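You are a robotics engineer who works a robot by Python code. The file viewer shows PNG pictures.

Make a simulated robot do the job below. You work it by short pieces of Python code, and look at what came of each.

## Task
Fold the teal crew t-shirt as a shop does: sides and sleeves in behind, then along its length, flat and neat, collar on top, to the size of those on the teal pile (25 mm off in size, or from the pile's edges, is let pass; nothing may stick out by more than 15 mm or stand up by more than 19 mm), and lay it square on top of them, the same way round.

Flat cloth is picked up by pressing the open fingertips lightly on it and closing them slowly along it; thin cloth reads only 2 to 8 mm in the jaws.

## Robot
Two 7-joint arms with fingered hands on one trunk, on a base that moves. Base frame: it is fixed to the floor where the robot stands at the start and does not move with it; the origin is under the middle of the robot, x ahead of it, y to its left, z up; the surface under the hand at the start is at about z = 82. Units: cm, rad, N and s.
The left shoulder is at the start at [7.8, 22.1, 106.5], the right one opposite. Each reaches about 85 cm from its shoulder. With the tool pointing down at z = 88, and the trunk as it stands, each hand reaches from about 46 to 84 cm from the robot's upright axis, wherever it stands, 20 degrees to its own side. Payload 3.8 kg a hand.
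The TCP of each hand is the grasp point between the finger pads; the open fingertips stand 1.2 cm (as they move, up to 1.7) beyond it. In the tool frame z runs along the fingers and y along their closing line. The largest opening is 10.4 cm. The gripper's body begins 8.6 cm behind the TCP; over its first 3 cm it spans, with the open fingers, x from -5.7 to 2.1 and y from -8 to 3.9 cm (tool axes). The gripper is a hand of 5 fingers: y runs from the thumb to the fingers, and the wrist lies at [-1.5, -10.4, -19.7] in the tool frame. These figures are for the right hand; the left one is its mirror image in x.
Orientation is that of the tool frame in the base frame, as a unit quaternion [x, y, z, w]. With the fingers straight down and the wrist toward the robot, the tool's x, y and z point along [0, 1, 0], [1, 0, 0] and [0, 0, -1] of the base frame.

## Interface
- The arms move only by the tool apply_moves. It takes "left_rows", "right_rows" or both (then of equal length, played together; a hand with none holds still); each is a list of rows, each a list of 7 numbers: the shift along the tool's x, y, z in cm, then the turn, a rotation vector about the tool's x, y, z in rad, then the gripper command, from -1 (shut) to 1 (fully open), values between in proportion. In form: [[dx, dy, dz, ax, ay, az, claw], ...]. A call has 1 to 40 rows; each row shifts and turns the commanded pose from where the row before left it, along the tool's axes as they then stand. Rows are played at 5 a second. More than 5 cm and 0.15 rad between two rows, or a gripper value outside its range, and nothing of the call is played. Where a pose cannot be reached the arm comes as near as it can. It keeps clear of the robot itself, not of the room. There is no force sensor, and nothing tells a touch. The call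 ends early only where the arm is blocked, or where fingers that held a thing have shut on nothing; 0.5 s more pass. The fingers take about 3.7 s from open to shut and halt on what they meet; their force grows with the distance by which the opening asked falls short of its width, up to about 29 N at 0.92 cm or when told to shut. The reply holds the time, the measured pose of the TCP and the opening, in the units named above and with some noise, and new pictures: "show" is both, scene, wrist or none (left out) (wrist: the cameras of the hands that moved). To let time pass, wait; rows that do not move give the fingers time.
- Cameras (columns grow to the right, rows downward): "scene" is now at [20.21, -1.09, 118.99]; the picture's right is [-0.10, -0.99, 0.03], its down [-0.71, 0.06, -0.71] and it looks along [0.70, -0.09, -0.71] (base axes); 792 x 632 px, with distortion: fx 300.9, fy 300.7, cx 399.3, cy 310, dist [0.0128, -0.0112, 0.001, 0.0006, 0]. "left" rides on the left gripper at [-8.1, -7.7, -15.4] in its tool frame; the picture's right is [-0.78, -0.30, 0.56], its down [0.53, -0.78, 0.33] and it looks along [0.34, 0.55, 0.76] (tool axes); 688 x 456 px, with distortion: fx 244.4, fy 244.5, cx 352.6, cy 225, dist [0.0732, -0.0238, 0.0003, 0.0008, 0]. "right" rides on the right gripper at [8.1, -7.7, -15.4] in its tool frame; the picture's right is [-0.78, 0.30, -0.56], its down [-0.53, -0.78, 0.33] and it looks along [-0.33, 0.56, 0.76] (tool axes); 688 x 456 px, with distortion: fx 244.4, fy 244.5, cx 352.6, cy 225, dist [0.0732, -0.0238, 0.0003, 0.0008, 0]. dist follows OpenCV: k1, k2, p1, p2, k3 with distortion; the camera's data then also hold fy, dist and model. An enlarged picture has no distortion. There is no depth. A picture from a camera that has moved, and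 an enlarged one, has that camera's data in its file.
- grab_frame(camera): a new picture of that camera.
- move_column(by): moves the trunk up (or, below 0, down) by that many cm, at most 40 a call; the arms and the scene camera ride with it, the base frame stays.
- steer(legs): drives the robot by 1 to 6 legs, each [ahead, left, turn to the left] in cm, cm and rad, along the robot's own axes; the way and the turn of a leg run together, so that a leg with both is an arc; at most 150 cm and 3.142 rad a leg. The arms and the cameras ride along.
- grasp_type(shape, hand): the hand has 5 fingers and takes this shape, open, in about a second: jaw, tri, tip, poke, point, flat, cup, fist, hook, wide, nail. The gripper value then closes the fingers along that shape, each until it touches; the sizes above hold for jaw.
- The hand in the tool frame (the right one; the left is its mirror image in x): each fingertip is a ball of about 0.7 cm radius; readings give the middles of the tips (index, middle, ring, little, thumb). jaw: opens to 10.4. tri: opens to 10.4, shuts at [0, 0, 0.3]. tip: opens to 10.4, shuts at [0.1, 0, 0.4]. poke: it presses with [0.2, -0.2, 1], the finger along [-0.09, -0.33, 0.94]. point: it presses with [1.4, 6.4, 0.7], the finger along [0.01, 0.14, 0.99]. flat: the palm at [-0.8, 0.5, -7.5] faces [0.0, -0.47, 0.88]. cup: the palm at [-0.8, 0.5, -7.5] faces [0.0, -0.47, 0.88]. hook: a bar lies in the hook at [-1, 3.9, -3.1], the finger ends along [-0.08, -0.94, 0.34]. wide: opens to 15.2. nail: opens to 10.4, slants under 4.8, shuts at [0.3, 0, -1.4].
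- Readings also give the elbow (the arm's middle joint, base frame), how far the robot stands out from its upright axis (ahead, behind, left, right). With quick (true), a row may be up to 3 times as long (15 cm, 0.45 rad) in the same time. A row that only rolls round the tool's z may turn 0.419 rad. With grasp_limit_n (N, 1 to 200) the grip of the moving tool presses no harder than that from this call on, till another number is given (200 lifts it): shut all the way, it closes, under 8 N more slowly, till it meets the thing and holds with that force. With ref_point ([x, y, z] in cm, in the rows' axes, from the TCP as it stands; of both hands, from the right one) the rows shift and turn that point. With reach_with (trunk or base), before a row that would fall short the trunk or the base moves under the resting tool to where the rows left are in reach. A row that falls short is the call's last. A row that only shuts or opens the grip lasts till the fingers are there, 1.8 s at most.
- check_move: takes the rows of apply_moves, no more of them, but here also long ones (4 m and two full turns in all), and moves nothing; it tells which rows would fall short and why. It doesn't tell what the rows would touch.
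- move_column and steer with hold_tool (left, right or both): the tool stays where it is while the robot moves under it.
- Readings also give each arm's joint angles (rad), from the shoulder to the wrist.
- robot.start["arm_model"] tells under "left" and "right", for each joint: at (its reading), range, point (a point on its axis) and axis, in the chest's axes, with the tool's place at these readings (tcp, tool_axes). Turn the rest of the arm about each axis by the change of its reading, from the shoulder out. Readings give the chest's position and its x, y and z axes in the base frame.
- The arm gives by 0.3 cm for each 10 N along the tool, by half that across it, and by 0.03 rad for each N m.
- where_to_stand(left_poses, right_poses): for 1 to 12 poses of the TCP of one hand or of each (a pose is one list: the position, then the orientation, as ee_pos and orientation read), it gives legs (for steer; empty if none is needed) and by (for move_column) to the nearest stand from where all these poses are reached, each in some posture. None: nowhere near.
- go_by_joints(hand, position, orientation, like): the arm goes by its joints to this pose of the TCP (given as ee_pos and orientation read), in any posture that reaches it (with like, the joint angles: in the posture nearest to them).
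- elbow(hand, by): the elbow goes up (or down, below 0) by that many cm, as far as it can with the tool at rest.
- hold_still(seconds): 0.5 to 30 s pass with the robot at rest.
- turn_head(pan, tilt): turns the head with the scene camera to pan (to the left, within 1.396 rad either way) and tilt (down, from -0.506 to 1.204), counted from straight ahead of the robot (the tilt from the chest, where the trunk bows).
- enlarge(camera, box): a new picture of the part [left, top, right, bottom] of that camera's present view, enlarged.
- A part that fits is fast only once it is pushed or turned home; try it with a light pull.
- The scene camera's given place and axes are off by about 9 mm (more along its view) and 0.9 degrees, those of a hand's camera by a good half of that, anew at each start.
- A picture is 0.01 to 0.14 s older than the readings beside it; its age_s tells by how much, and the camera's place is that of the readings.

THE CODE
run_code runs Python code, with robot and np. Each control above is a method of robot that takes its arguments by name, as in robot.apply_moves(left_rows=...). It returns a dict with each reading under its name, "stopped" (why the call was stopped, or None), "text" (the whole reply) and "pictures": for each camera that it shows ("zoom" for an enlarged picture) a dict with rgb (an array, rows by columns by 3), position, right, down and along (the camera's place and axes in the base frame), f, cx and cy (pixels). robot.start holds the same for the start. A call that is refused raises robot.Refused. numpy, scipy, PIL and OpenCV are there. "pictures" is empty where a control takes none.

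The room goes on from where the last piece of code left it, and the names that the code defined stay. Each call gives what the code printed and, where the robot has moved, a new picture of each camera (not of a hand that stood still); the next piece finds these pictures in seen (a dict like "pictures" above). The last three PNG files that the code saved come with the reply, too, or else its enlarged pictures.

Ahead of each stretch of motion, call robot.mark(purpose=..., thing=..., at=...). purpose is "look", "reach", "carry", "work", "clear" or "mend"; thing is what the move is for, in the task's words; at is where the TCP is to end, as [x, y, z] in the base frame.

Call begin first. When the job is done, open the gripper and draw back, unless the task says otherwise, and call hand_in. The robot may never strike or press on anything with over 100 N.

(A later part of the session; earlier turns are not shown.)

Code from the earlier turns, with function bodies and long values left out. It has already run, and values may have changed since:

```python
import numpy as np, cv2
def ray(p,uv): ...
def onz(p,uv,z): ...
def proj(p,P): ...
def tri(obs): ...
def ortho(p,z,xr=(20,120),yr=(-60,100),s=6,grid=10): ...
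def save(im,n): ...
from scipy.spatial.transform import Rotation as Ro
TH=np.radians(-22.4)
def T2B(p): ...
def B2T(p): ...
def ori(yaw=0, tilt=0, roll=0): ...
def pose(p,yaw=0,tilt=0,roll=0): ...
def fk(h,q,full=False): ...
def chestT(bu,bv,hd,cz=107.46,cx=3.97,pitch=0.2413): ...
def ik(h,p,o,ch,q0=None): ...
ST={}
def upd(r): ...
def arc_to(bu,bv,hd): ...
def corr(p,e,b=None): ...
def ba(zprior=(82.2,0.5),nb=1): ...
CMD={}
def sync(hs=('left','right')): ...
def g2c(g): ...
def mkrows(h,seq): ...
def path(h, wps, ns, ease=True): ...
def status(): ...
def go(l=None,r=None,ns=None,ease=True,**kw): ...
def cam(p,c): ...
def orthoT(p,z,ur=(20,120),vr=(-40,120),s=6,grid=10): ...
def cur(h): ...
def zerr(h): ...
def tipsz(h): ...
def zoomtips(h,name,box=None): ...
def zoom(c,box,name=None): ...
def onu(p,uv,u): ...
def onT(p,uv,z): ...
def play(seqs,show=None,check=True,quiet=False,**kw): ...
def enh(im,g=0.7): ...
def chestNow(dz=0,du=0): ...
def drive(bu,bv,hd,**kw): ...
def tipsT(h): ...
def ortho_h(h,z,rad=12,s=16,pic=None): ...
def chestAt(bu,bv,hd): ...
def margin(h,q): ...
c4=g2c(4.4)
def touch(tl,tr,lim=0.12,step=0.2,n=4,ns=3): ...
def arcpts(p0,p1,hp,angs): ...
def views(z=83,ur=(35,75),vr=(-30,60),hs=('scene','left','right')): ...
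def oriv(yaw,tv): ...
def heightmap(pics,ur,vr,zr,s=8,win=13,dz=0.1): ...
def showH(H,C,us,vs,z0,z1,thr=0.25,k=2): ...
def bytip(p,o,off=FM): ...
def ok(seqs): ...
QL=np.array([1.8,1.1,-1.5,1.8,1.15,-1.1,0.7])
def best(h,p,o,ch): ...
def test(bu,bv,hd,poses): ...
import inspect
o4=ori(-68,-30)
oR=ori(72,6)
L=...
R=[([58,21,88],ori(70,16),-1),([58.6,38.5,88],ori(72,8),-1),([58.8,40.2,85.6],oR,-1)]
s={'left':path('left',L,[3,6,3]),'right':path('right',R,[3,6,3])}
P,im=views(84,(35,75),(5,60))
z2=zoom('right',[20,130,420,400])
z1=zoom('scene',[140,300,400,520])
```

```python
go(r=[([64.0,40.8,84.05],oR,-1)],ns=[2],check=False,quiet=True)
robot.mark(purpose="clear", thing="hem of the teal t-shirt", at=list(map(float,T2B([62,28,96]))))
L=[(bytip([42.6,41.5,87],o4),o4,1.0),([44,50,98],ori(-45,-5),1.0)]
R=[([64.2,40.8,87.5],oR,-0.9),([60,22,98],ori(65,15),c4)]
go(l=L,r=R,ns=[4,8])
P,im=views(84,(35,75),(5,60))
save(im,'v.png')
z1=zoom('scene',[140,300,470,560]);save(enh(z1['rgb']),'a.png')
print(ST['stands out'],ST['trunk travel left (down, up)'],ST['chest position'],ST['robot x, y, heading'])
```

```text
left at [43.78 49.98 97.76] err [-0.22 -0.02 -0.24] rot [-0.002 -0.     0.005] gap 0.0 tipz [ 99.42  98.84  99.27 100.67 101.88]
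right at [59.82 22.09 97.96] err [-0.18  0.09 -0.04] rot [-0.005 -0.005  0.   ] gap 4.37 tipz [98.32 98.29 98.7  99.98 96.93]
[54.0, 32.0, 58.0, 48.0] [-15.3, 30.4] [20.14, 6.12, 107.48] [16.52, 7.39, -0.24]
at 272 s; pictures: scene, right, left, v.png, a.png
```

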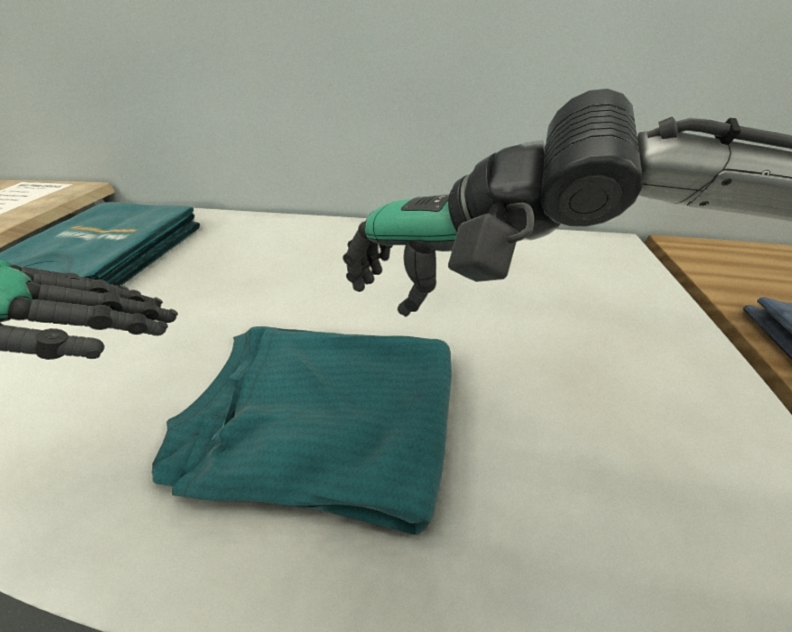

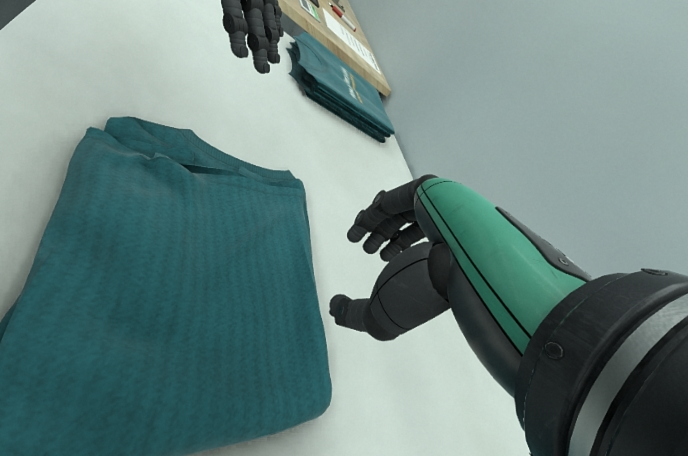

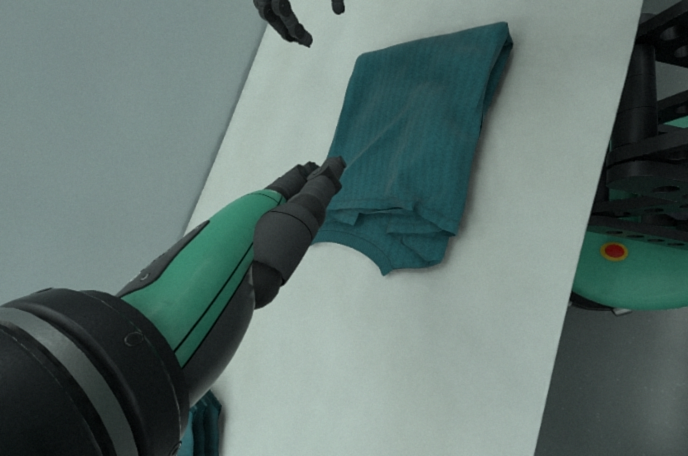

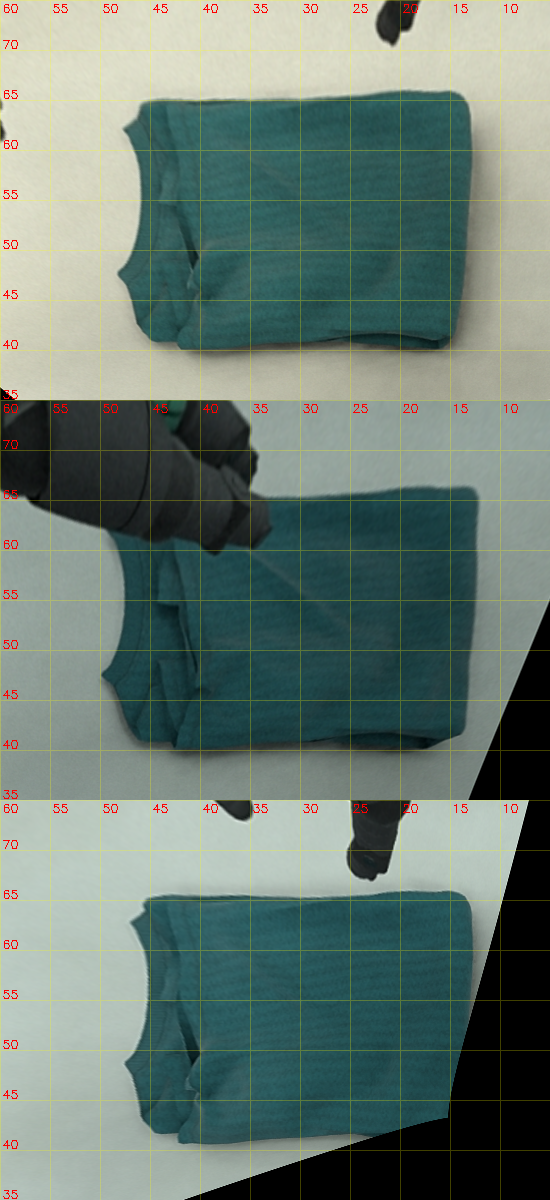

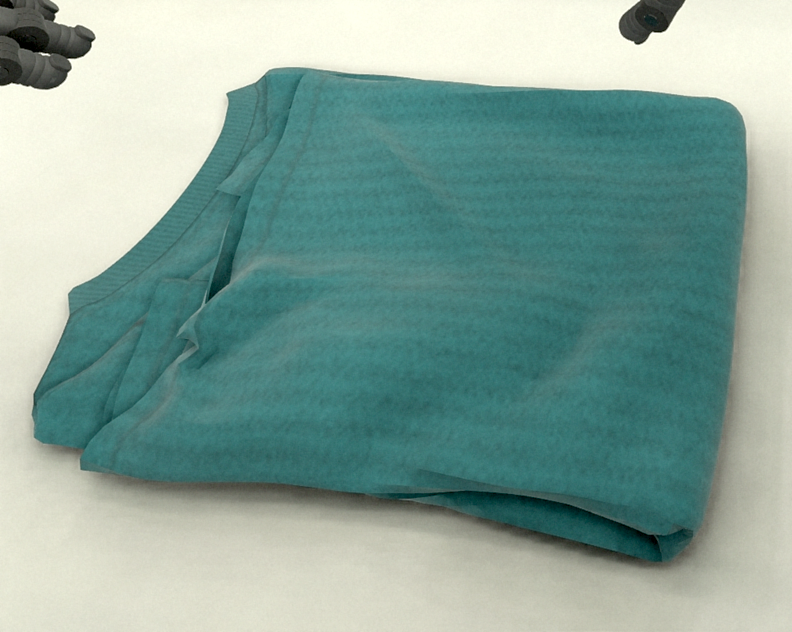

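```python
zp1=zoom('scene',[0,170,220,330]);zp2=zoom('right',[270,20,410,150]);zp3=zoom('left',[150,370,250,456])
save(enh(zp1['rgb']),'a.png');save(enh(zp2['rgb']),'b.png');save(enh(zp3['rgb']),'c.png')
for z_,n in ((zp1,'scene'),(zp2,'right'),(zp3,'left')): print(n,B2T(cam(z_,n)['position']).round(1),z_['rgb'].shape)
```

```text
scene [ 32.9  16.5 119.7] (632, 792, 3)
right [ 47.2  14.8 110.8] (452, 688, 3)
left [ 32.9  48.6 113.9] (452, 688, 3)
at 272 s; pictures: a.png, b.png, c.png
```

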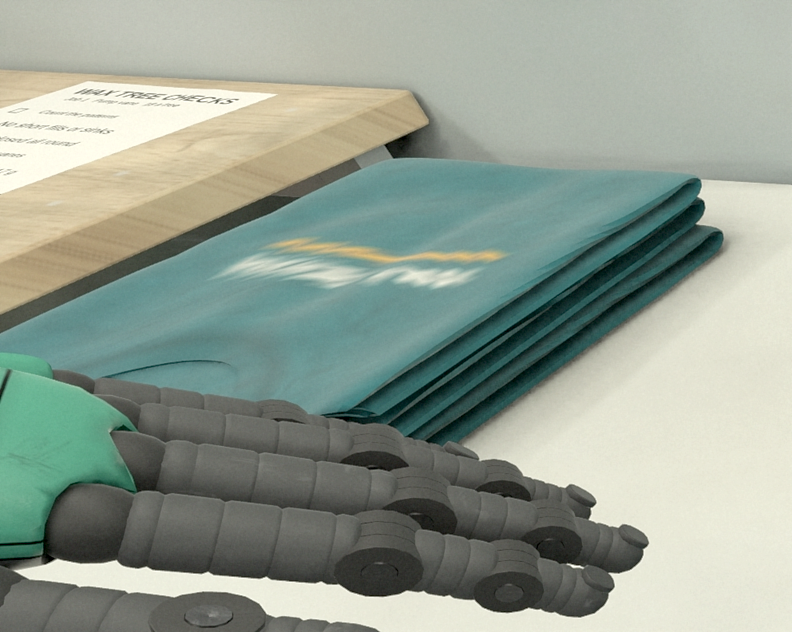

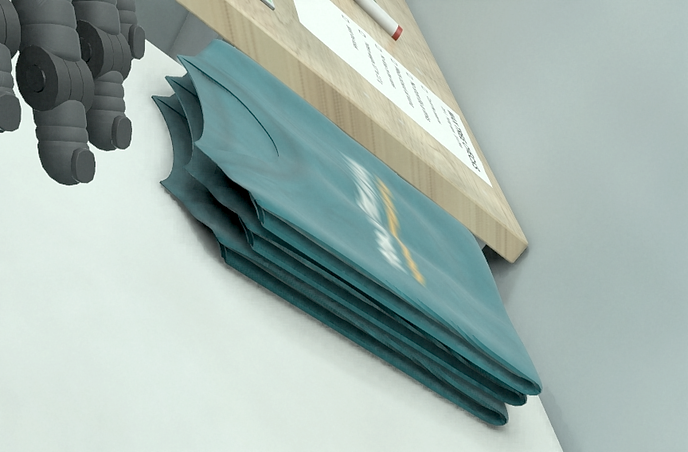

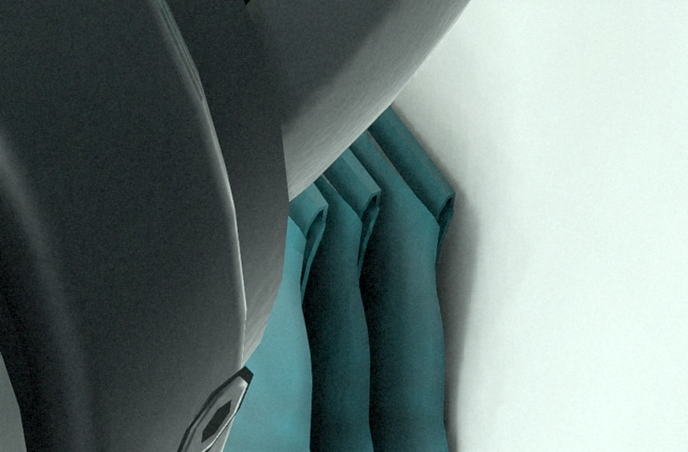

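```python
A=cam(zp1,'scene');Bq=cam(zp2,'right');Cq=cam(zp3,'left')
for nm,a,b in [('far top',(700,184),(540,390)),('far mid',(703,207),(525,400)),('far bot',(722,236),(506,420))]:
    X,e=tri([(A,a),(Bq,b)]);print(nm,B2T(X).round(2),np.array(e))
for z in (82.3,82.6,83): print(z,onT(A,(722,236),z).round(2),onT(Bq,(506,420),z).round(2))
for nm,b,c in [('sh top',(260,207),(326,206)),('sh mid',(248,236),(380,194)),('sh bot',(222,248),(454,196))]:
    X,e=tri([(Bq,b),(Cq,c)]);print(nm,B2T(X).round(2),np.array(e))
for z in (81.8,82.1,82.5): print(z,'neck bot R',onT(Bq,(160,183),z).round(2),'L',onT(Bq,(152,97),z).round(2))
for z in (85,85.5,86): print(z,'neck top R',onT(Bq,(194,142),z).round(2),'L',onT(Bq,(179,56),z).round(2))
za=zoom('scene',[140,300,470,560]);zb=zoom('right',[0,100,350,456]);zc=zoom('left',[300,10,540,290])
save(enh(za['rgb']),'a.png');save(enh(zb['rgb']),'b.png');save(enh(zc['rgb']),'c.png')
```

```text
far top [102.64  81.63  86.13] [0.24 0.24]
far mid [102.81  82.46  84.2 ] [0.32 0.32]
far bot [101.85  81.18  82.18] [0.23 0.23]
82.3 [[101.15  80.67  82.3 ]] [[102.12  81.34  82.3 ]]
82.6 [[100.61  80.15  82.6 ]] [[101.54  80.64  82.6 ]]
83 [[99.88 79.47 83.  ]] [[100.77  79.71  83.  ]]
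sh top [71.13 79.4  86.71] [0.33 0.33]
sh mid [71.81 80.13 84.34] [0.21 0.21]
sh bot [70.6  79.97 82.59] [0.26 0.26]
81.8 neck bot R [[66.78 86.49 81.8 ]] L [[ 67.02 100.68  81.8 ]]
82.1 neck bot R [[66.58 85.75 82.1 ]] L [[66.81 99.79 82.1 ]]
82.5 neck bot R [[66.31 84.76 82.5 ]] L [[66.54 98.61 82.5 ]]
85 neck top R [[68.04 88.39 85.  ]] L [[ 67.98 102.9   85.  ]]
85.5 neck top R [[67.64 86.97 85.5 ]] L [[ 67.58 101.19  85.5 ]]
86 neck top R [[67.23 85.55 86.  ]] L [[67.18 99.49 86.  ]]
at 272 s; pictures: a.png, b.png, c.png
```

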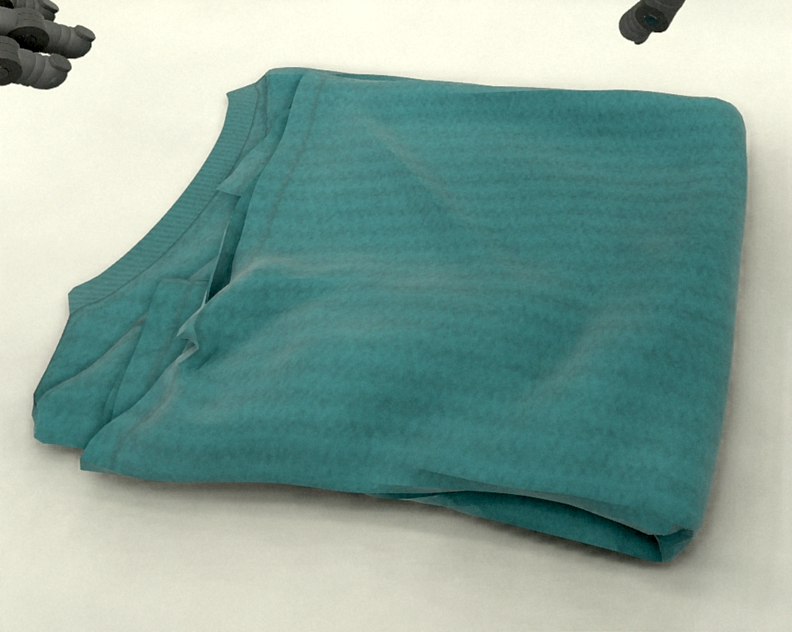

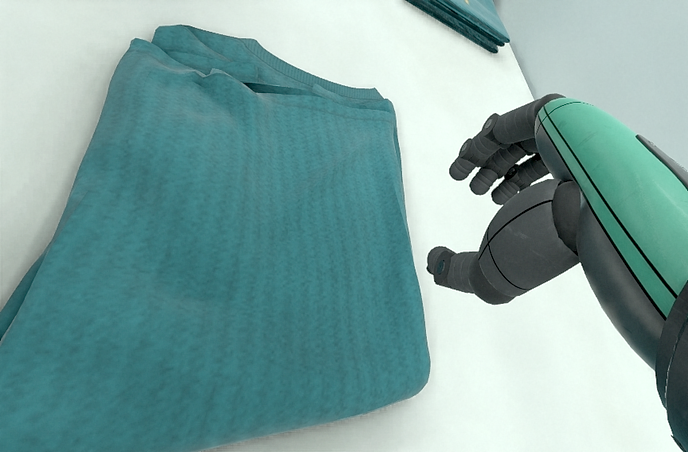

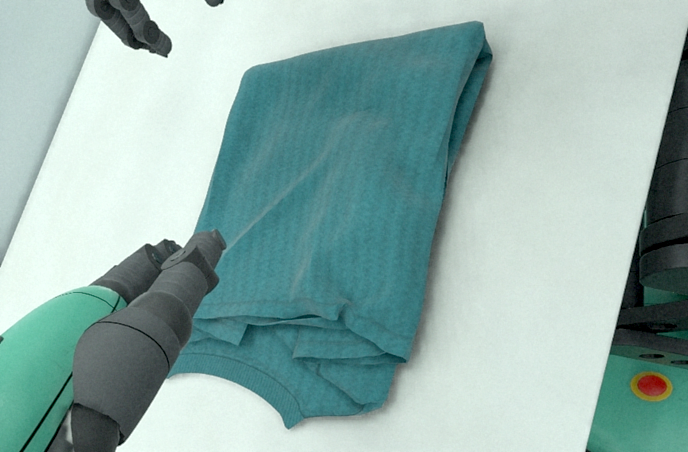

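```python
A=cam(za,'scene');Bq=cam(zb,'right');Cq=cam(zc,'left')
for nm,obs in [('neck near',[(A,(69,293)),(Bq,(254,39)),(Cq,(288,429))]),('hem near',[(A,(81,457)),(Bq,(135,38)),(Cq,(406,361))]),('fold near top',[(A,(692,533)),(Cq,(482,24))]),('fold near bot',[(A,(668,561)),(Cq,(492,56))]),('tuck',[(A,(181,337)),(Bq,(213,70)),(Cq,(343,306))])]:
    X,e=tri(obs);print(nm,B2T(X).round(2),np.array(e))
for z in (81.9,82.3): print('neck far',z,onT(A,(227,93),z).round(2),onT(Bq,(375,88),z).round(2))
for z in (83,83.5): print('crest',z,[onT(A,p,z).round(2)[0].tolist() for p in ((746,135),(742,250),(731,370),(711,490))],[onT(Bq,p,z).round(2)[0].tolist() for p in ((424,390),(330,420),(220,446))])
for z in (84,84.5,85): print('crest from left',z,[onT(Cq,p,z).round(2)[0].tolist() for p in ((252,67),(360,43),(470,22))])
print('pick')
for st in [(6,-22,50),(8,-22,50),(10,-25,50),(10,-20,45),(12,-25,55),(12,-30,55),(10,-15,40),(8,-15,45)]:
    out=[]
    for t in (30,40):
        out.append(test(*st,[('left',[44.5,16,83.6],ori(80,t)),('right',[62.3,14.6,83.6],ori(100,t))]))
    out.append(test(*st,[('left',[44.5,22,120],ori(80,30)),('right',[62.3,21,120],ori(100,30))]))
    print(st,out)
print('lay')
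for bu in (18,20,22,24):
    print(bu,[(t,test(bu,94.3,0,[('left',[100,103.2,89.5],ori(-10,t)),('right',[100,85.4,89.5],ori(10,t))])) for t in (-10,0,10,20,30)],[(t,test(bu,94.3,0,[('left',[64,103.2,118],ori(-10,t)),('right',[64,85.4,118],ori(10,t))])) for t in (0,20,40)])
```

```text
neck near [48.62 50.12 81.78] [0.16 0.24 0.13]
hem near [40.56 42.56 83.48] [0.06 0.14 0.2 ]
fold near top [41.25 14.95 84.7 ] [0.11 0.11]
fold near bot [40.56 15.79 82.36] [0. 0.]
tuck [45.79 39.84 85.32] [0.22 0.48 0.39]
neck far 81.9 [[63.78 49.46 81.9 ]] [[64.09 49.42 81.9 ]]
neck far 82.3 [[63.45 49.11 82.3 ]] [[63.86 48.94 82.3 ]]
crest 83 [[63.8, 12.78, 83.0], [55.37, 12.93, 83.0], [48.61, 13.38, 83.0], [43.25, 14.14, 83.0]] [[65.67, 12.99, 83.0], [57.72, 12.88, 83.0], [51.4, 13.22, 83.0]]
crest 83.5 [[63.38, 12.83, 83.5], [55.07, 12.98, 83.5], [48.4, 13.43, 83.5], [43.11, 14.17, 83.5]] [[65.34, 13.03, 83.5], [57.53, 12.92, 83.5], [51.32, 13.25, 83.5]]
crest from left 84 [[65.24, 12.38, 84.0], [52.16, 12.89, 84.0], [42.54, 13.61, 84.0]]
crest from left 84.5 [[64.7, 12.99, 84.5], [51.84, 13.48, 84.5], [42.38, 14.2, 84.5]]
crest from left 85 [[64.16, 13.59, 85.0], [51.52, 14.08, 85.0], [42.22, 14.78, 85.0]]
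pick
(6, -22, 50) [[0.05, 0.92], [0.05, 0.91], [0.1, 0.83]]
(8, -22, 50) [[0.05, 0.89], [0.05, 0.9], [0.07, 0.86]]
(10, -25, 50) [[0.05, 0.9], [0.05, 0.91], [0.09, 0.89]]
(10, -20, 45) [[0.05, 0.84], [0.05, 0.85], [0.05, 0.88]]
(12, -25, 55) [[0.05, 0.75], [0.05, 0.76], [0.13, 0.92]]
(12, -30, 55) [[0.08, 0.91], [0.05, 0.91], [0.22, 0.93]]
(10, -15, 40) [[0.05, 0.8], [0.05, 0.81], [0.05, 0.86]]
(8, -15, 45) [[0.05, 0.79], [0.05, 0.81], [0.05, 0.83]]
lay
18 [(-10, [-4.4, -4.5]), (0, [-1.9, -2.1]), (10, [0.43, 0.38]), (20, [0.71, 0.68]), (30, [0.81, 0.79])] [(0, [0.35, 0.25]), (20, [0.39, 0.4]), (40, [0.11, 0.12])]
20 [(-10, [-3.0, -3.2]), (0, [-0.5, -0.7]), (10, [0.66, 0.63]), (20, [0.8, 0.77]), (30, [0.88, 0.86])] [(0, [0.33, 0.34]), (20, [0.34, 0.35]), (40, [0.06, 0.07])]
22 [(-10, [-1.7, -1.8]), (0, [0.55, 0.51]), (10, [0.76, 0.73]), (20, [0.87, 0.85]), (30, [0.94, 0.92])] [(0, [0.32, 0.33]), (20, [0.3, 0.31]), (40, [-0.6, -0.4])]
24 [(-10, [-0.3, -0.5]), (0, [0.68, 0.65]), (10, [0.83, 0.81]), (20, [0.93, 0.91]), (30, [1.0, 0.97])] [(0, [0.31, 0.32]), (20, [0.26, 0.27]), (40, [-1.3, -1.1])]
at 272 s; pictures: none, as the robot has not moved
```

```python
zb_=zoom('left',[480,0,688,330]);save(enh(zb_['rgb']),'a.png')
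def tq(bu,bv,hd,h,p,o):
    ch=chestAt(bu,bv,hd);q,e=best(h,p,o,ch);return np.round(q,2),round(float(e),2),np.round(margin(h,q),2)
for st in [(6,-22,50),(6,-28,58),(8,-30,65),(6,-24,66),(10,-32,62),(4,-26,56)]:
    for y in (80,70):
        print(st,y,tq(*st,'left',[44.5,16,83.6],ori(y,38)))
print(ST['left_joint angles'],ST['right_joint angles'],QL)
r=robot.where_to_stand(left_poses=[list(map(float,np.r_[T2B([44.5,16,83.6]),ori(78,38).as_quat()]))],right_poses=[list(map(float,np.r_[T2B([62.3,14.6,83.6]),ori(98,38).as_quat()]))])
print(r['text'])
```

```text
(6, -22, 50) 80 (array([ 1.94, -0.15, -2.07,  1.61,  0.71, -1.96,  2.3 ]), 0.0, array([1.03, 0.25, 0.49, 0.9 , 2.15, 0.05, 0.7 ]))
(6, -22, 50) 70 (array([ 1.76,  0.05, -1.92,  1.77,  0.32, -1.96,  2.07]), 0.0, array([1.21, 0.45, 0.64, 0.75, 2.54, 0.05, 0.93]))
(6, -28, 58) 80 (array([ 1.62, -0.08, -1.79,  1.46,  0.19, -1.89,  1.9 ]), 0.0, array([1.35, 0.32, 0.77, 1.05, 2.67, 0.12, 1.1 ]))
(6, -28, 58) 70 (array([ 1.38,  0.07, -1.57,  1.62, -0.17, -1.76,  1.63]), 0.0, array([1.59, 0.47, 0.99, 0.89, 2.7 , 0.25, 1.37]))
(8, -30, 65) 80 (array([ 1.62, -0.15, -1.8 ,  1.42,  0.16, -1.8 ,  1.87]), 0.0, array([1.35, 0.25, 0.77, 1.09, 2.7 , 0.21, 1.13]))
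(8, -30, 65) 70 (array([ 1.58, -0.02, -1.76,  1.58,  0.05, -1.67,  1.79]), 0.0, array([1.38, 0.39, 0.8 , 0.94, 2.81, 0.34, 1.21]))
(6, -24, 66) 80 (array([ 1.42, -0.29, -1.67,  1.34, -0.07, -1.89,  1.73]), 0.0, array([1.55, 0.11, 0.89, 1.17, 2.79, 0.12, 1.27]))
(6, -24, 66) 70 (array([ 1.39, -0.16, -1.65,  1.52, -0.14, -1.76,  1.65]), 0.0, array([1.58, 0.24, 0.92, 1.  , 2.72, 0.25, 1.35]))
(10, -32, 62) 80 (array([ 1.4 ,  0.04, -1.57,  1.55, -0.14, -1.82,  1.67]), 0.0, array([1.57, 0.44, 0.99, 0.96, 2.73, 0.18, 1.33]))
(10, -32, 62) 70 (array([ 1.57,  0.14, -1.74,  1.69,  0.02, -1.68,  1.78]), 0.0, array([1.4 , 0.55, 0.82, 0.82, 2.84, 0.33, 1.22]))
(4, -26, 56) 80 (array([ 1.63, -0.14, -1.8 ,  1.4 ,  0.22, -1.91,  1.92]), 0.0, array([1.34, 0.27, 0.76, 1.11, 2.64, 0.1 , 1.08]))
(4, -26, 56) 70 (array([ 1.39,  0.02, -1.59,  1.57, -0.15, -1.79,  1.65]), 0.0, array([1.58, 0.42, 0.98, 0.94, 2.72, 0.21, 1.35]))
[1.55, 1.854, -0.951, 2.231, 2.124, -1.316, -0.496] [2.066, 0.833, -1.595, 2.11, 1.461, -0.77, 0.431] [ 1.8   1.1  -1.5   1.8   1.15 -1.1   0.7 ]
legs: [[-7.5, -15.0, 0.0]]
by: -10.0
at 272 s; pictures: scene, a.png
```

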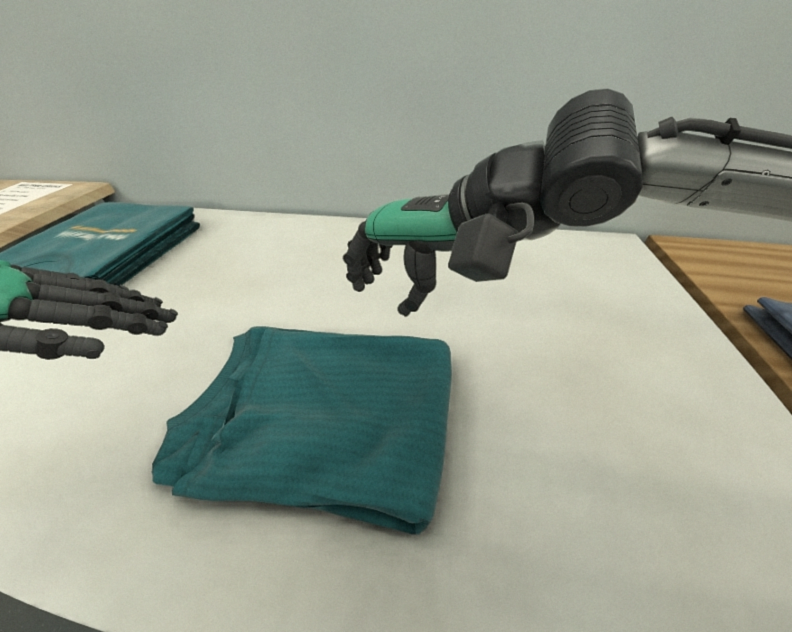

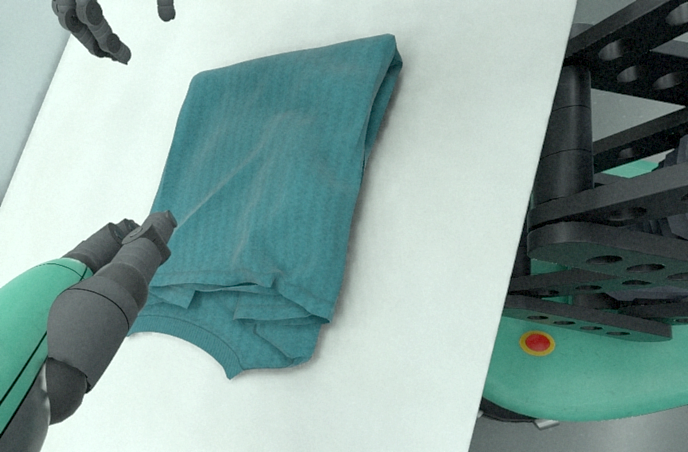

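```python
Cb=cam(zb_,'left');x0,y0,h0=ST['robot x, y, heading']
def rob(X):
    d=np.array(X).ravel()[:3]-[x0,y0,0];return Ro.from_euler('z',-h0).apply(d)
for z in (40,45,50,55,60,65,70,75):
    print(z,[rob(onz(Cb,p,z)).round(1).tolist() for p in ((556,205),(580,62),(530,240),(537,342))])
print(B2T(Cb['position']))
```

```text
40 [[7.9, -7.6, 40.0], [4.4, -35.2, 40.0], [11.1, -1.6, 40.0], [10.4, 15.8, 40.0]]
45 [[9.1, -5.0, 45.0], [5.9, -30.6, 45.0], [12.1, 0.7, 45.0], [11.5, 16.9, 45.0]]
50 [[10.3, -2.3, 50.0], [7.3, -26.1, 50.0], [13.0, 3.0, 50.0], [12.5, 18.0, 50.0]]
55 [[11.5, 0.4, 55.0], [8.7, -21.6, 55.0], [14.0, 5.2, 55.0], [13.5, 19.1, 55.0]]
60 [[12.7, 3.1, 60.0], [10.2, -17.0, 60.0], [15.0, 7.5, 60.0], [14.5, 20.2, 60.0]]
65 [[13.9, 5.8, 65.0], [11.6, -12.5, 65.0], [16.0, 9.8, 65.0], [15.5, 21.3, 65.0]]
70 [[15.1, 8.4, 70.0], [13.0, -7.9, 70.0], [17.0, 12.0, 70.0], [16.6, 22.4, 70.0]]
75 [[16.3, 11.1, 75.0], [14.4, -3.4, 75.0], [17.9, 14.3, 75.0], [17.6, 23.5, 75.0]]
[ 32.90858299  48.5962195  113.94356632]
at 272 s; pictures: none, as the robot has not moved
```

```python
robot.mark(purpose="look", thing="floor to the right of the table", at=list(map(float,ST['right_ee_pos'])))
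r=upd(robot.turn_head(pan=-1.3,tilt=0.85))
pc=cam(r['pictures']['scene'],'scene')
save(np.hstack([orthoT(pc,82,(-30,70),(-100,10),5,10),orthoT(pc,0,(-30,70),(-100,10),5,10)]),'v.png')
```

```text
at 274 s; pictures: scene, v.png
```

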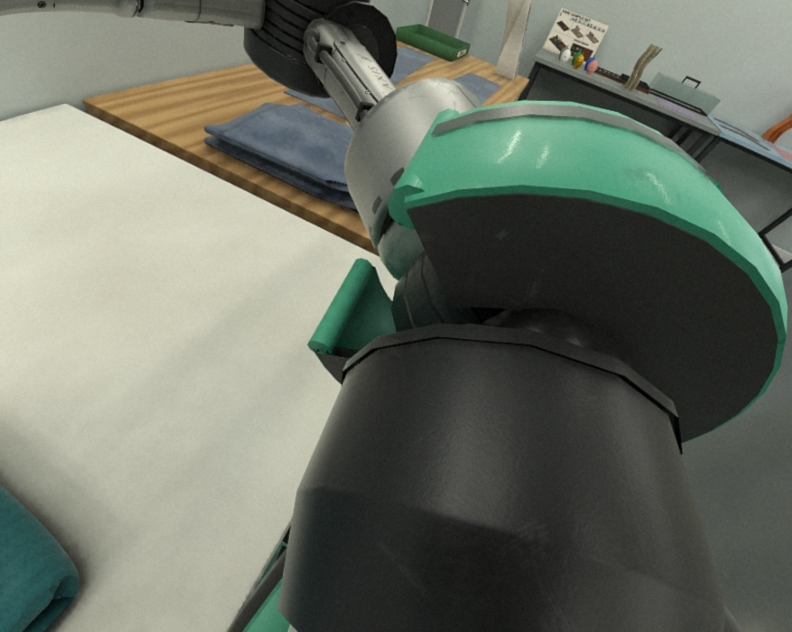

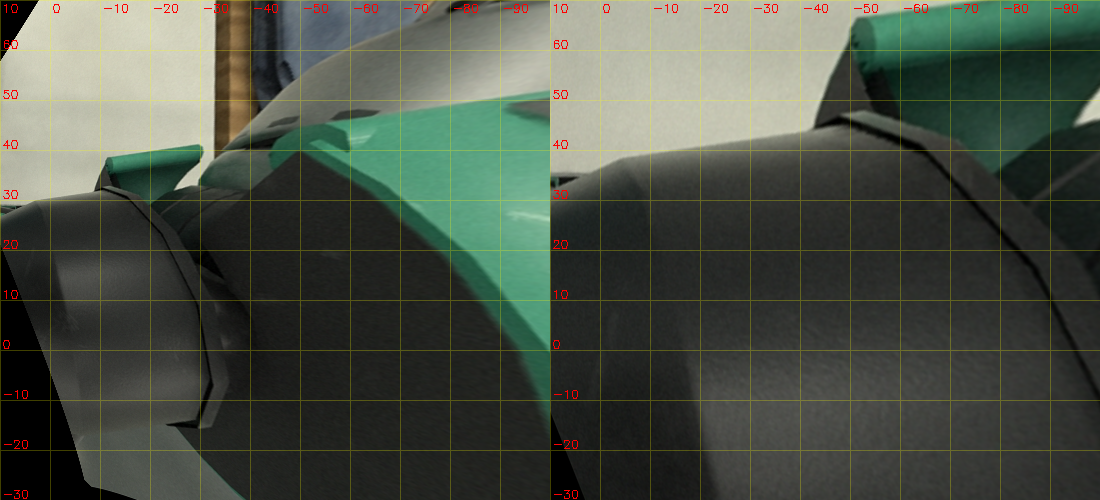

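```python
res=[]
for bu in (0,3,6,9):
  for bv in (-14,-18,-22,-26):
    for hd in (45,52,59,66):
        t=test(bu,bv,hd,[('left',[44.5,16,83.6],ori(74,38)),('right',[62.3,14.6,83.6],ori(96,38))])
        res.append((min(t),bu,bv,hd,t))
for x in sorted(res,reverse=True)[:25]: print(x)
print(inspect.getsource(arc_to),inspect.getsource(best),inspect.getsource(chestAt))
```

```text
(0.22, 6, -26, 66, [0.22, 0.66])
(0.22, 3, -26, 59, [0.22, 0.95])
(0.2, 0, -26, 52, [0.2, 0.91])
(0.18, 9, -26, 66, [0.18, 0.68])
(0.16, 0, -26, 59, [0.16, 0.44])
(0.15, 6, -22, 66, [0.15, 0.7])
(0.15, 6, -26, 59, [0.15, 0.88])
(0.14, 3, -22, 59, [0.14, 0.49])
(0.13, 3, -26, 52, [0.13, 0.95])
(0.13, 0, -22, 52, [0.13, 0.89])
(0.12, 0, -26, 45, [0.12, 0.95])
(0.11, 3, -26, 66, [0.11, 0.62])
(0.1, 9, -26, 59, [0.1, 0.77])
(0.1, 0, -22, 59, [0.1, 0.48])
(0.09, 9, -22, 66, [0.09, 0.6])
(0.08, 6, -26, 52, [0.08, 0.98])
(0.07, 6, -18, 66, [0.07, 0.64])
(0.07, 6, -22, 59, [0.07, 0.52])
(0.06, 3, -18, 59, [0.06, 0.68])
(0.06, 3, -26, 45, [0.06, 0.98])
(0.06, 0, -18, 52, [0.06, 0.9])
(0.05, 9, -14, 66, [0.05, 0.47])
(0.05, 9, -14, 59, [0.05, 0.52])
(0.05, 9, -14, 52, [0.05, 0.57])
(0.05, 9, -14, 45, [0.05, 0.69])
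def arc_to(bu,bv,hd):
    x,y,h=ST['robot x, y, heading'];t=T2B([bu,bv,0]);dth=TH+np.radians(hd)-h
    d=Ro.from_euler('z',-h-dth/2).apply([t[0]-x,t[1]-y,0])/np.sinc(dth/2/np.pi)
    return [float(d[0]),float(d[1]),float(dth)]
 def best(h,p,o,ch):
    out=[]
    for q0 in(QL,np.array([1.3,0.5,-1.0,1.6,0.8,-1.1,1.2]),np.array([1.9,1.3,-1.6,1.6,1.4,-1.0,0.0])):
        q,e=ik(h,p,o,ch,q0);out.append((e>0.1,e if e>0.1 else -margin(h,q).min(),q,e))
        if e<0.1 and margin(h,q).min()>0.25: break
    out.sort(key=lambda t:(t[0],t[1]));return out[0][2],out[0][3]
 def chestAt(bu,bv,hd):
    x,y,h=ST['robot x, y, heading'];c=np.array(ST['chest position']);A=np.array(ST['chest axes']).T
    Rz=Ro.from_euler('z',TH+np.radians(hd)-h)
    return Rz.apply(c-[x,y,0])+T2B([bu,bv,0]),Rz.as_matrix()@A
at 274 s; pictures: none, as the robot has not moved
```

```python
robot.mark(purpose="reach", thing="fold of the teal t-shirt", at=list(map(float,T2B([62.3,14.6,84]))))
r=upd(robot.turn_head(pan=-0.2,tilt=0.55))
r=upd(robot.grasp_type(shape='jaw',hand='left'));CMD['left']['c']=1.0
t0=ST['t']
r=drive(3,-26,58)
print(r['text'][:300],ST['t']-t0,ST['left_elbow'],ST['right_elbow'])
```

```text
base [  2.77 -26.68] 59.76 None
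left at [-6.52 21.3  97.79] err [-0.4   0.28 -0.21] rot [-0.    -0.002  0.007] gap 10.19 tipz [97.01 96.87 97.26 99.18 98.1 ]
right at [25.32 16.43 97.9 ] err [-0.4   0.53 -0.1 ] rot [ 0.    -0.007  0.003] gap 4.46 tipz [98.23 98.39 98.64 99.92 96.82]
t: 280.1
left_ee_pos: [2.09, 22.18, 97.79]
left_orientation: [0.797, 0.602, -0.026, -0.034]
left_finger_gap: 10.19
left_shape: jaw
left_fingertips: [[-0.57, 5.79, 0.29], [1.1, 5.96, 0.41], [2.79, 6.02, 0.01], [4.31, 5.74, -1.89], [0.03, -5.9, 0.2]]
left_joint angles: [1.55, 1.852, -0.949, 2.231, 2.1 3.400000000000034 [-36.18, 16.42, 109.69] [41.01, -41.11, 112.0]
at 280 s; pictures: scene, right, left
```

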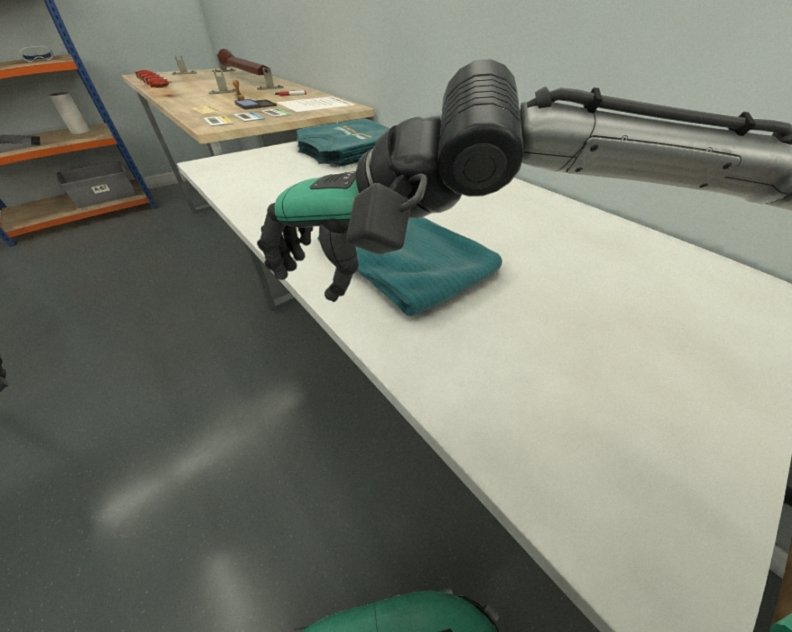

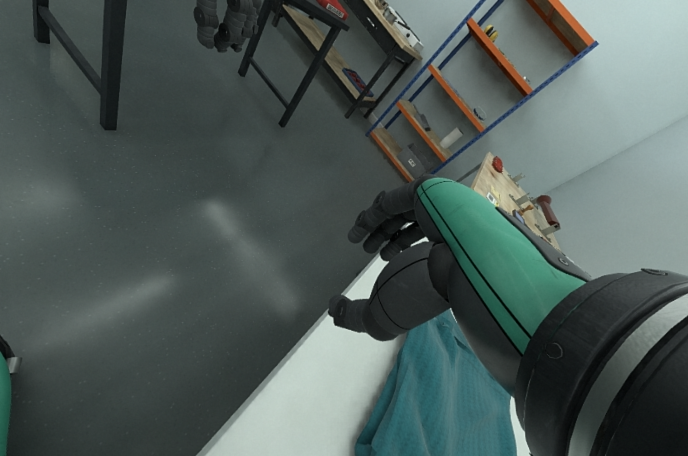

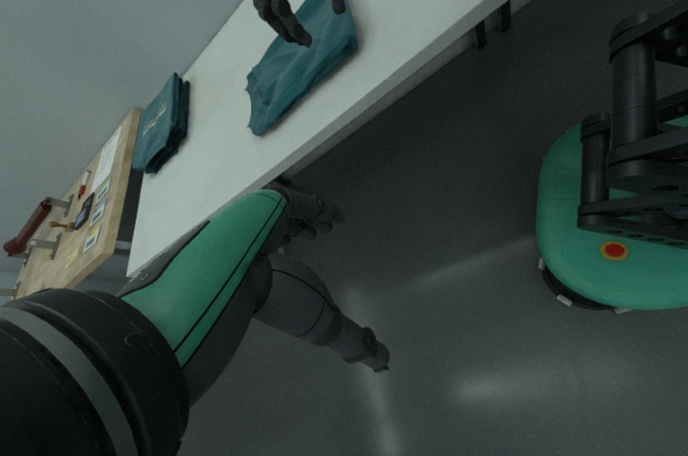

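```python
sync(('left','right'))
zs1=zoom('scene',[160,130,360,330]);zl1=zoom('left',[240,0,540,200]);zl2=zoom('left',[80,100,300,300])
save(enh(zs1['rgb']),'a.png');save((255*(zl1['rgb']/255.)**0.55).astype(np.uint8),'b.png');save((255*(zl2['rgb']/255.)**0.55).astype(np.uint8),'c.png')
S0=seen['scene'];L0=seen['left'];R0=seen['right']
print(B2T(cam(zl1,'left')['position']),B2T(cam(zs1,'scene')['position']))
```

```text
[-12.20255433  11.96614197 113.97342333] [ 14.48960883  -9.40369327 119.22756738]
at 280 s; pictures: a.png, b.png, c.png
```

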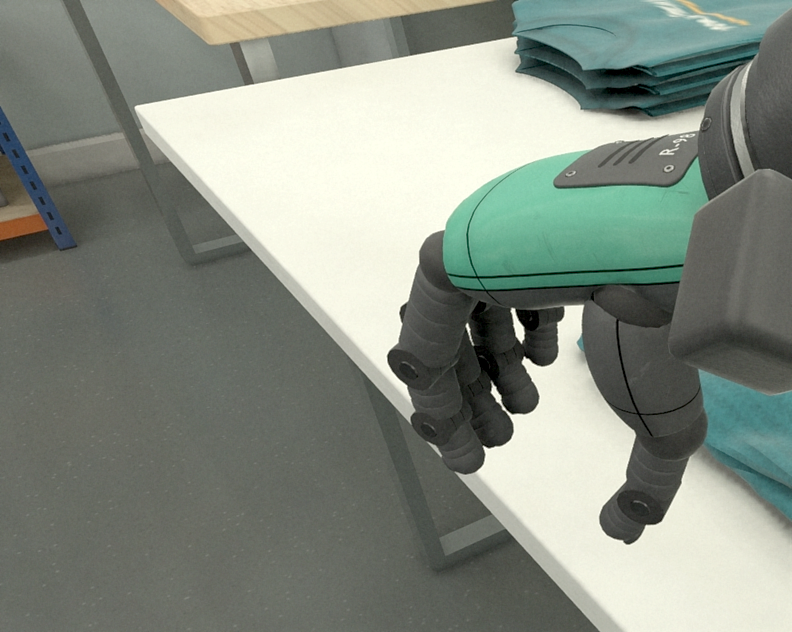

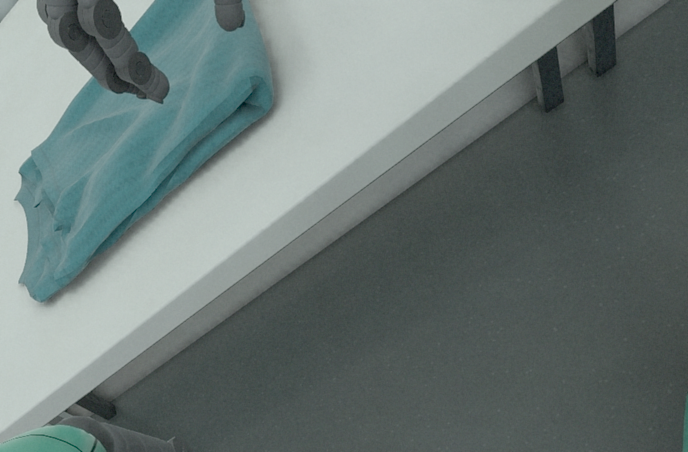

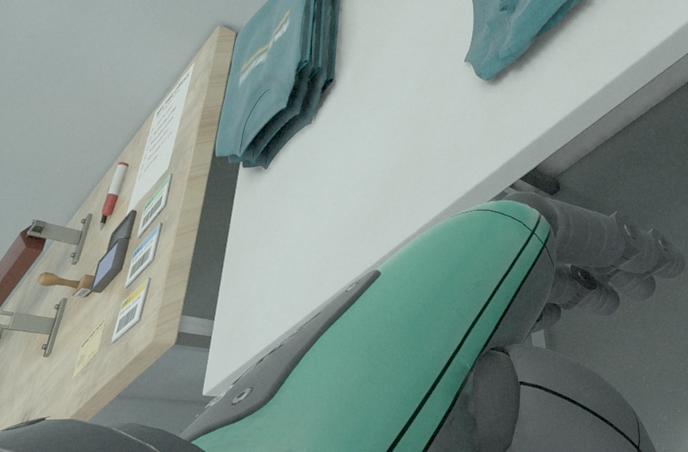

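```python
oL=ori(75,38);oRr=ori(96,38)
L=[([18,14,99],ori(40,15),0.3),([39,12,94],ori(70,34),c4),([44.3,13.5,88.5],oL,c4)]
R=[([45,13,98],ori(106,25),c4),([60,11,94],ori(98,35),c4),([62.5,12.3,88.5],oRr,c4)]
s={'left':path('left',L,[8,7,4]),'right':path('right',R,[8,7,4])}
c=robot.check_move(left_rows=mkrows('left',s['left']),right_rows=mkrows('right',s['right']));print(c['text'])
if c['text'].startswith('every row is in reach'):
    play(s)
    print(ST['left_joint angles'],ST['left_elbow'],ST['right_joint angles'],ST['right_elbow'])
    P,im=views(83.3,(35,75),(0,55))
    save(im,'v.png')
```

```text
left hand would fall short: row 5, 6, 7, 8, 9, 10, 11, 12, 13, 14, 15, 16, 17, 18, 19 (row 5: joint 4 at its end (1 is at the shoulder); short by 1.2 cm and 0.035 rad; another posture of the arm reaches the last pose; with reach_with the robot looks for a place from which the rows are in reach)
left fingertips at the last pose, as now bent (base frame): [[49.4, -1.0, 91.9], [48.2, 0.1, 91.8], [46.7, 1.0, 92.2], [44.7, 0.8, 93.5], [43.3, -8.1, 84.6]]
right fingertips at the last pose, as now bent (base frame): [[62.6, -9.9, 90.1], [64.2, -10.3, 90.1], [65.8, -11.1, 90.4], [67.0, -12.1, 91.4], [61.8, -14.6, 86.5]]
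at 280 s; pictures: scene
```

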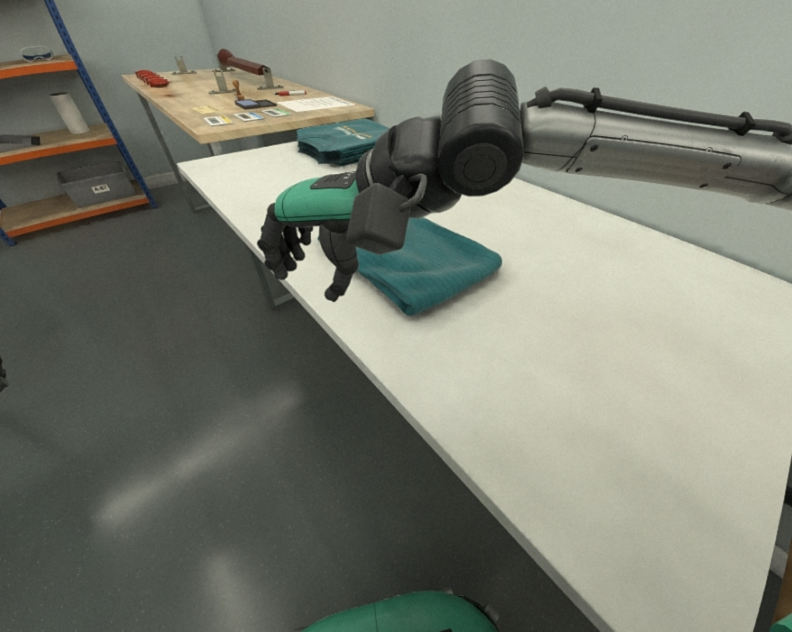

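```python
ok_=False
for L in ([([16,30,100],ori(35,8),0.3),([37,20,96],ori(66,30),c4),([44.3,13.5,88.5],oL,c4)],
          [([14,36,102],ori(35,5),0.3),([35,25,98],ori(64,26),c4),([44.3,13.5,88.5],oL,c4)]):
    s={'left':path('left',L,[8,7,6]),'right':path('right',R,[8,7,6])}
    c=robot.check_move(left_rows=mkrows('left',s['left']),right_rows=mkrows('right',s['right']));print(c['text'][:330])
    if c['text'].startswith('every row is in reach'): ok_=True;break
if ok_:
    play(s)
    print(ST['left_joint angles'],ST['left_elbow'],ST['right_joint angles'],ST['right_elbow'])
    P,im=views(83.3,(35,75),(0,55))
    save(im,'v.png')
```

```text
every row is in reach
left fingertips at the last pose, as now bent (base frame): [[49.5, -1.1, 91.8], [48.2, 0.1, 91.8], [46.7, 1.0, 92.2], [44.7, 0.8, 93.5], [43.3, -8.1, 84.6]]
right fingertips at the last pose, as now bent (base frame): [[62.6, -9.9, 90.0], [64.2, -10.3, 90.1], [65.8, -11.1, 90.4], [67.0, -12.1, 91.4], [61.8
left at [44.39 13.46 88.53] err [ 0.09 -0.04  0.03] rot [ 0.002 -0.001 -0.   ] gap 4.46 tipz [89.99 89.9  90.39 91.41 86.41]
right at [62.5  12.24 88.57] err [ 0.   -0.06  0.07] rot [-0.002 -0.    -0.004] gap 4.46 tipz [90.02 90.19 90.37 91.45 86.49]
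[1.557, -0.204, -1.62, 1.433, 0.037, -1.89, 1.691] [12.2, 6.08, 99.29] [1.431, 1.379, -1.381, 1.625, 2.794, -0.38, -1.389] [35.68, -55.79, 103.91]
at 286 s; pictures: scene, right, left, v.png
```

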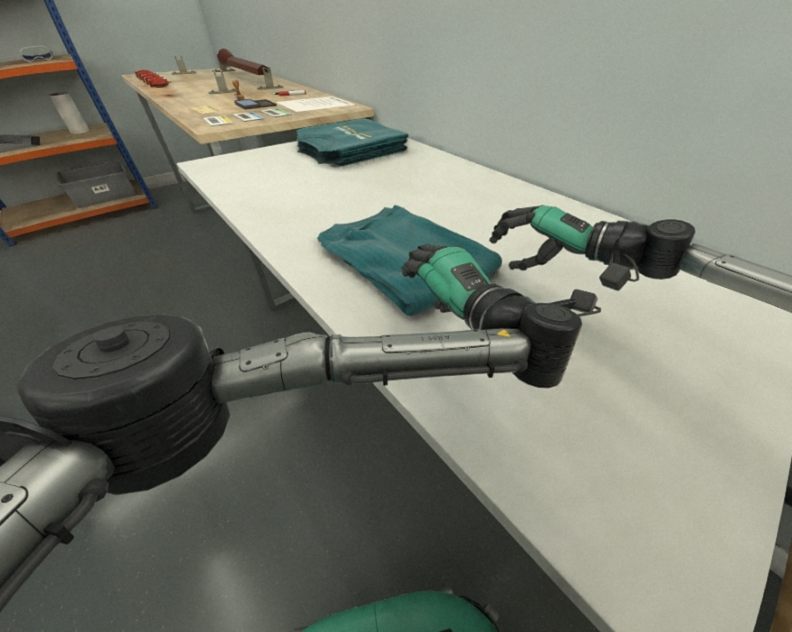

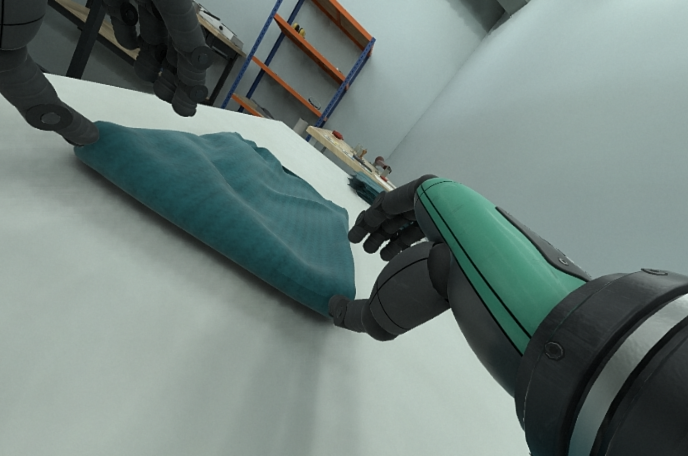

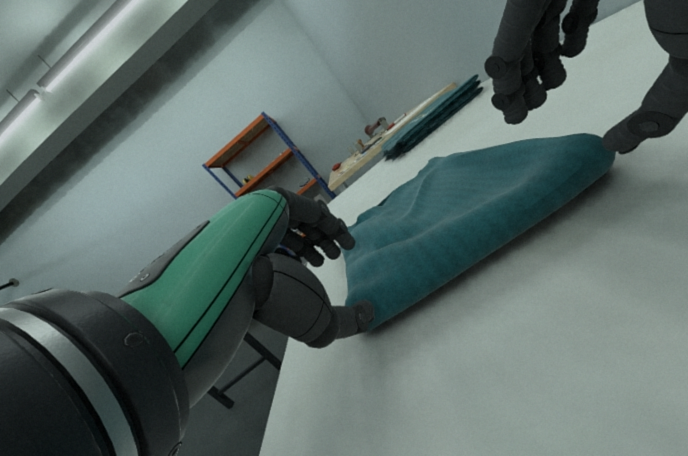

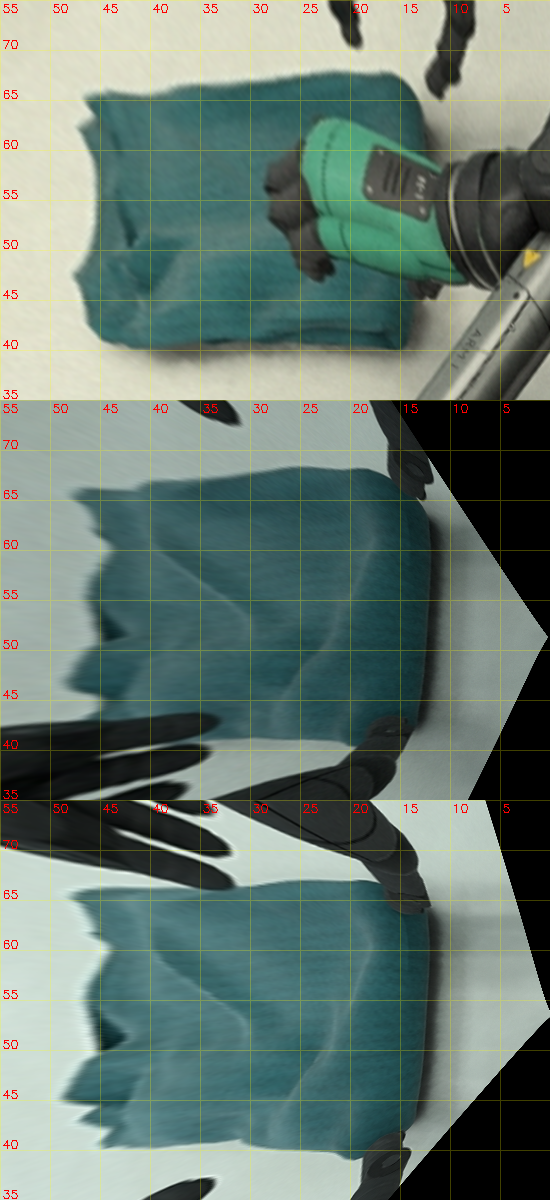

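```python
def rel2T(a,l,z):
    x,y,h=ST['robot x, y, heading'];p=Ro.from_euler('z',h).apply([a,l,0])+[x,y,0];p[2]=z;return B2T(p)
def hdT(): return float(np.degrees(ST['robot x, y, heading'][2]-TH))
def pairpose(c,yaw,tilt,half=9.1,toe=10):
    n=np.array([-np.sin(np.radians(yaw)),np.cos(np.radians(yaw)),0]);c=np.array(c,float)
    return (c+half*n,ori(yaw-toe,tilt)),(c-half*n,ori(yaw+toe,tilt))
def pairpath(wps,ns,cl=-1,ease=True,half=9.1,toe=10):
    L=[];R=[]
    for c,y,t in wps:
        l,r=pairpose(c,y,t,half,toe);L.append((l[0],l[1],cl));R.append((r[0],r[1],cl))
    return {'left':path('left',L,ns,ease),'right':path('right',R,ns,ease)}
def chk(s):
    c=robot.check_move(**{h+'_rows':mkrows(h,q[:40]) for h,q in s.items()});return c['text'].split('\n')[0][:400]
cH=rel2T(54,0,121);print(cH,hdT())
for tl in (30,20,10):
    s=pairpath([([53.4,14.8,83.6],86,32),([53,18,100],86,30),([50,23,116],84,tl),(cH+[6,0,1],72,tl),(cH,hdT(),tl)],[3,8,8,8,8],cl=c4)
    print(tl,chk(s))
```

```text
[ 29.96898862  19.98415508 121.        ] 59.75684824252968
30 every row is in reach
20 every row is in reach
10 every row is in reach
at 286 s; pictures: scene
```

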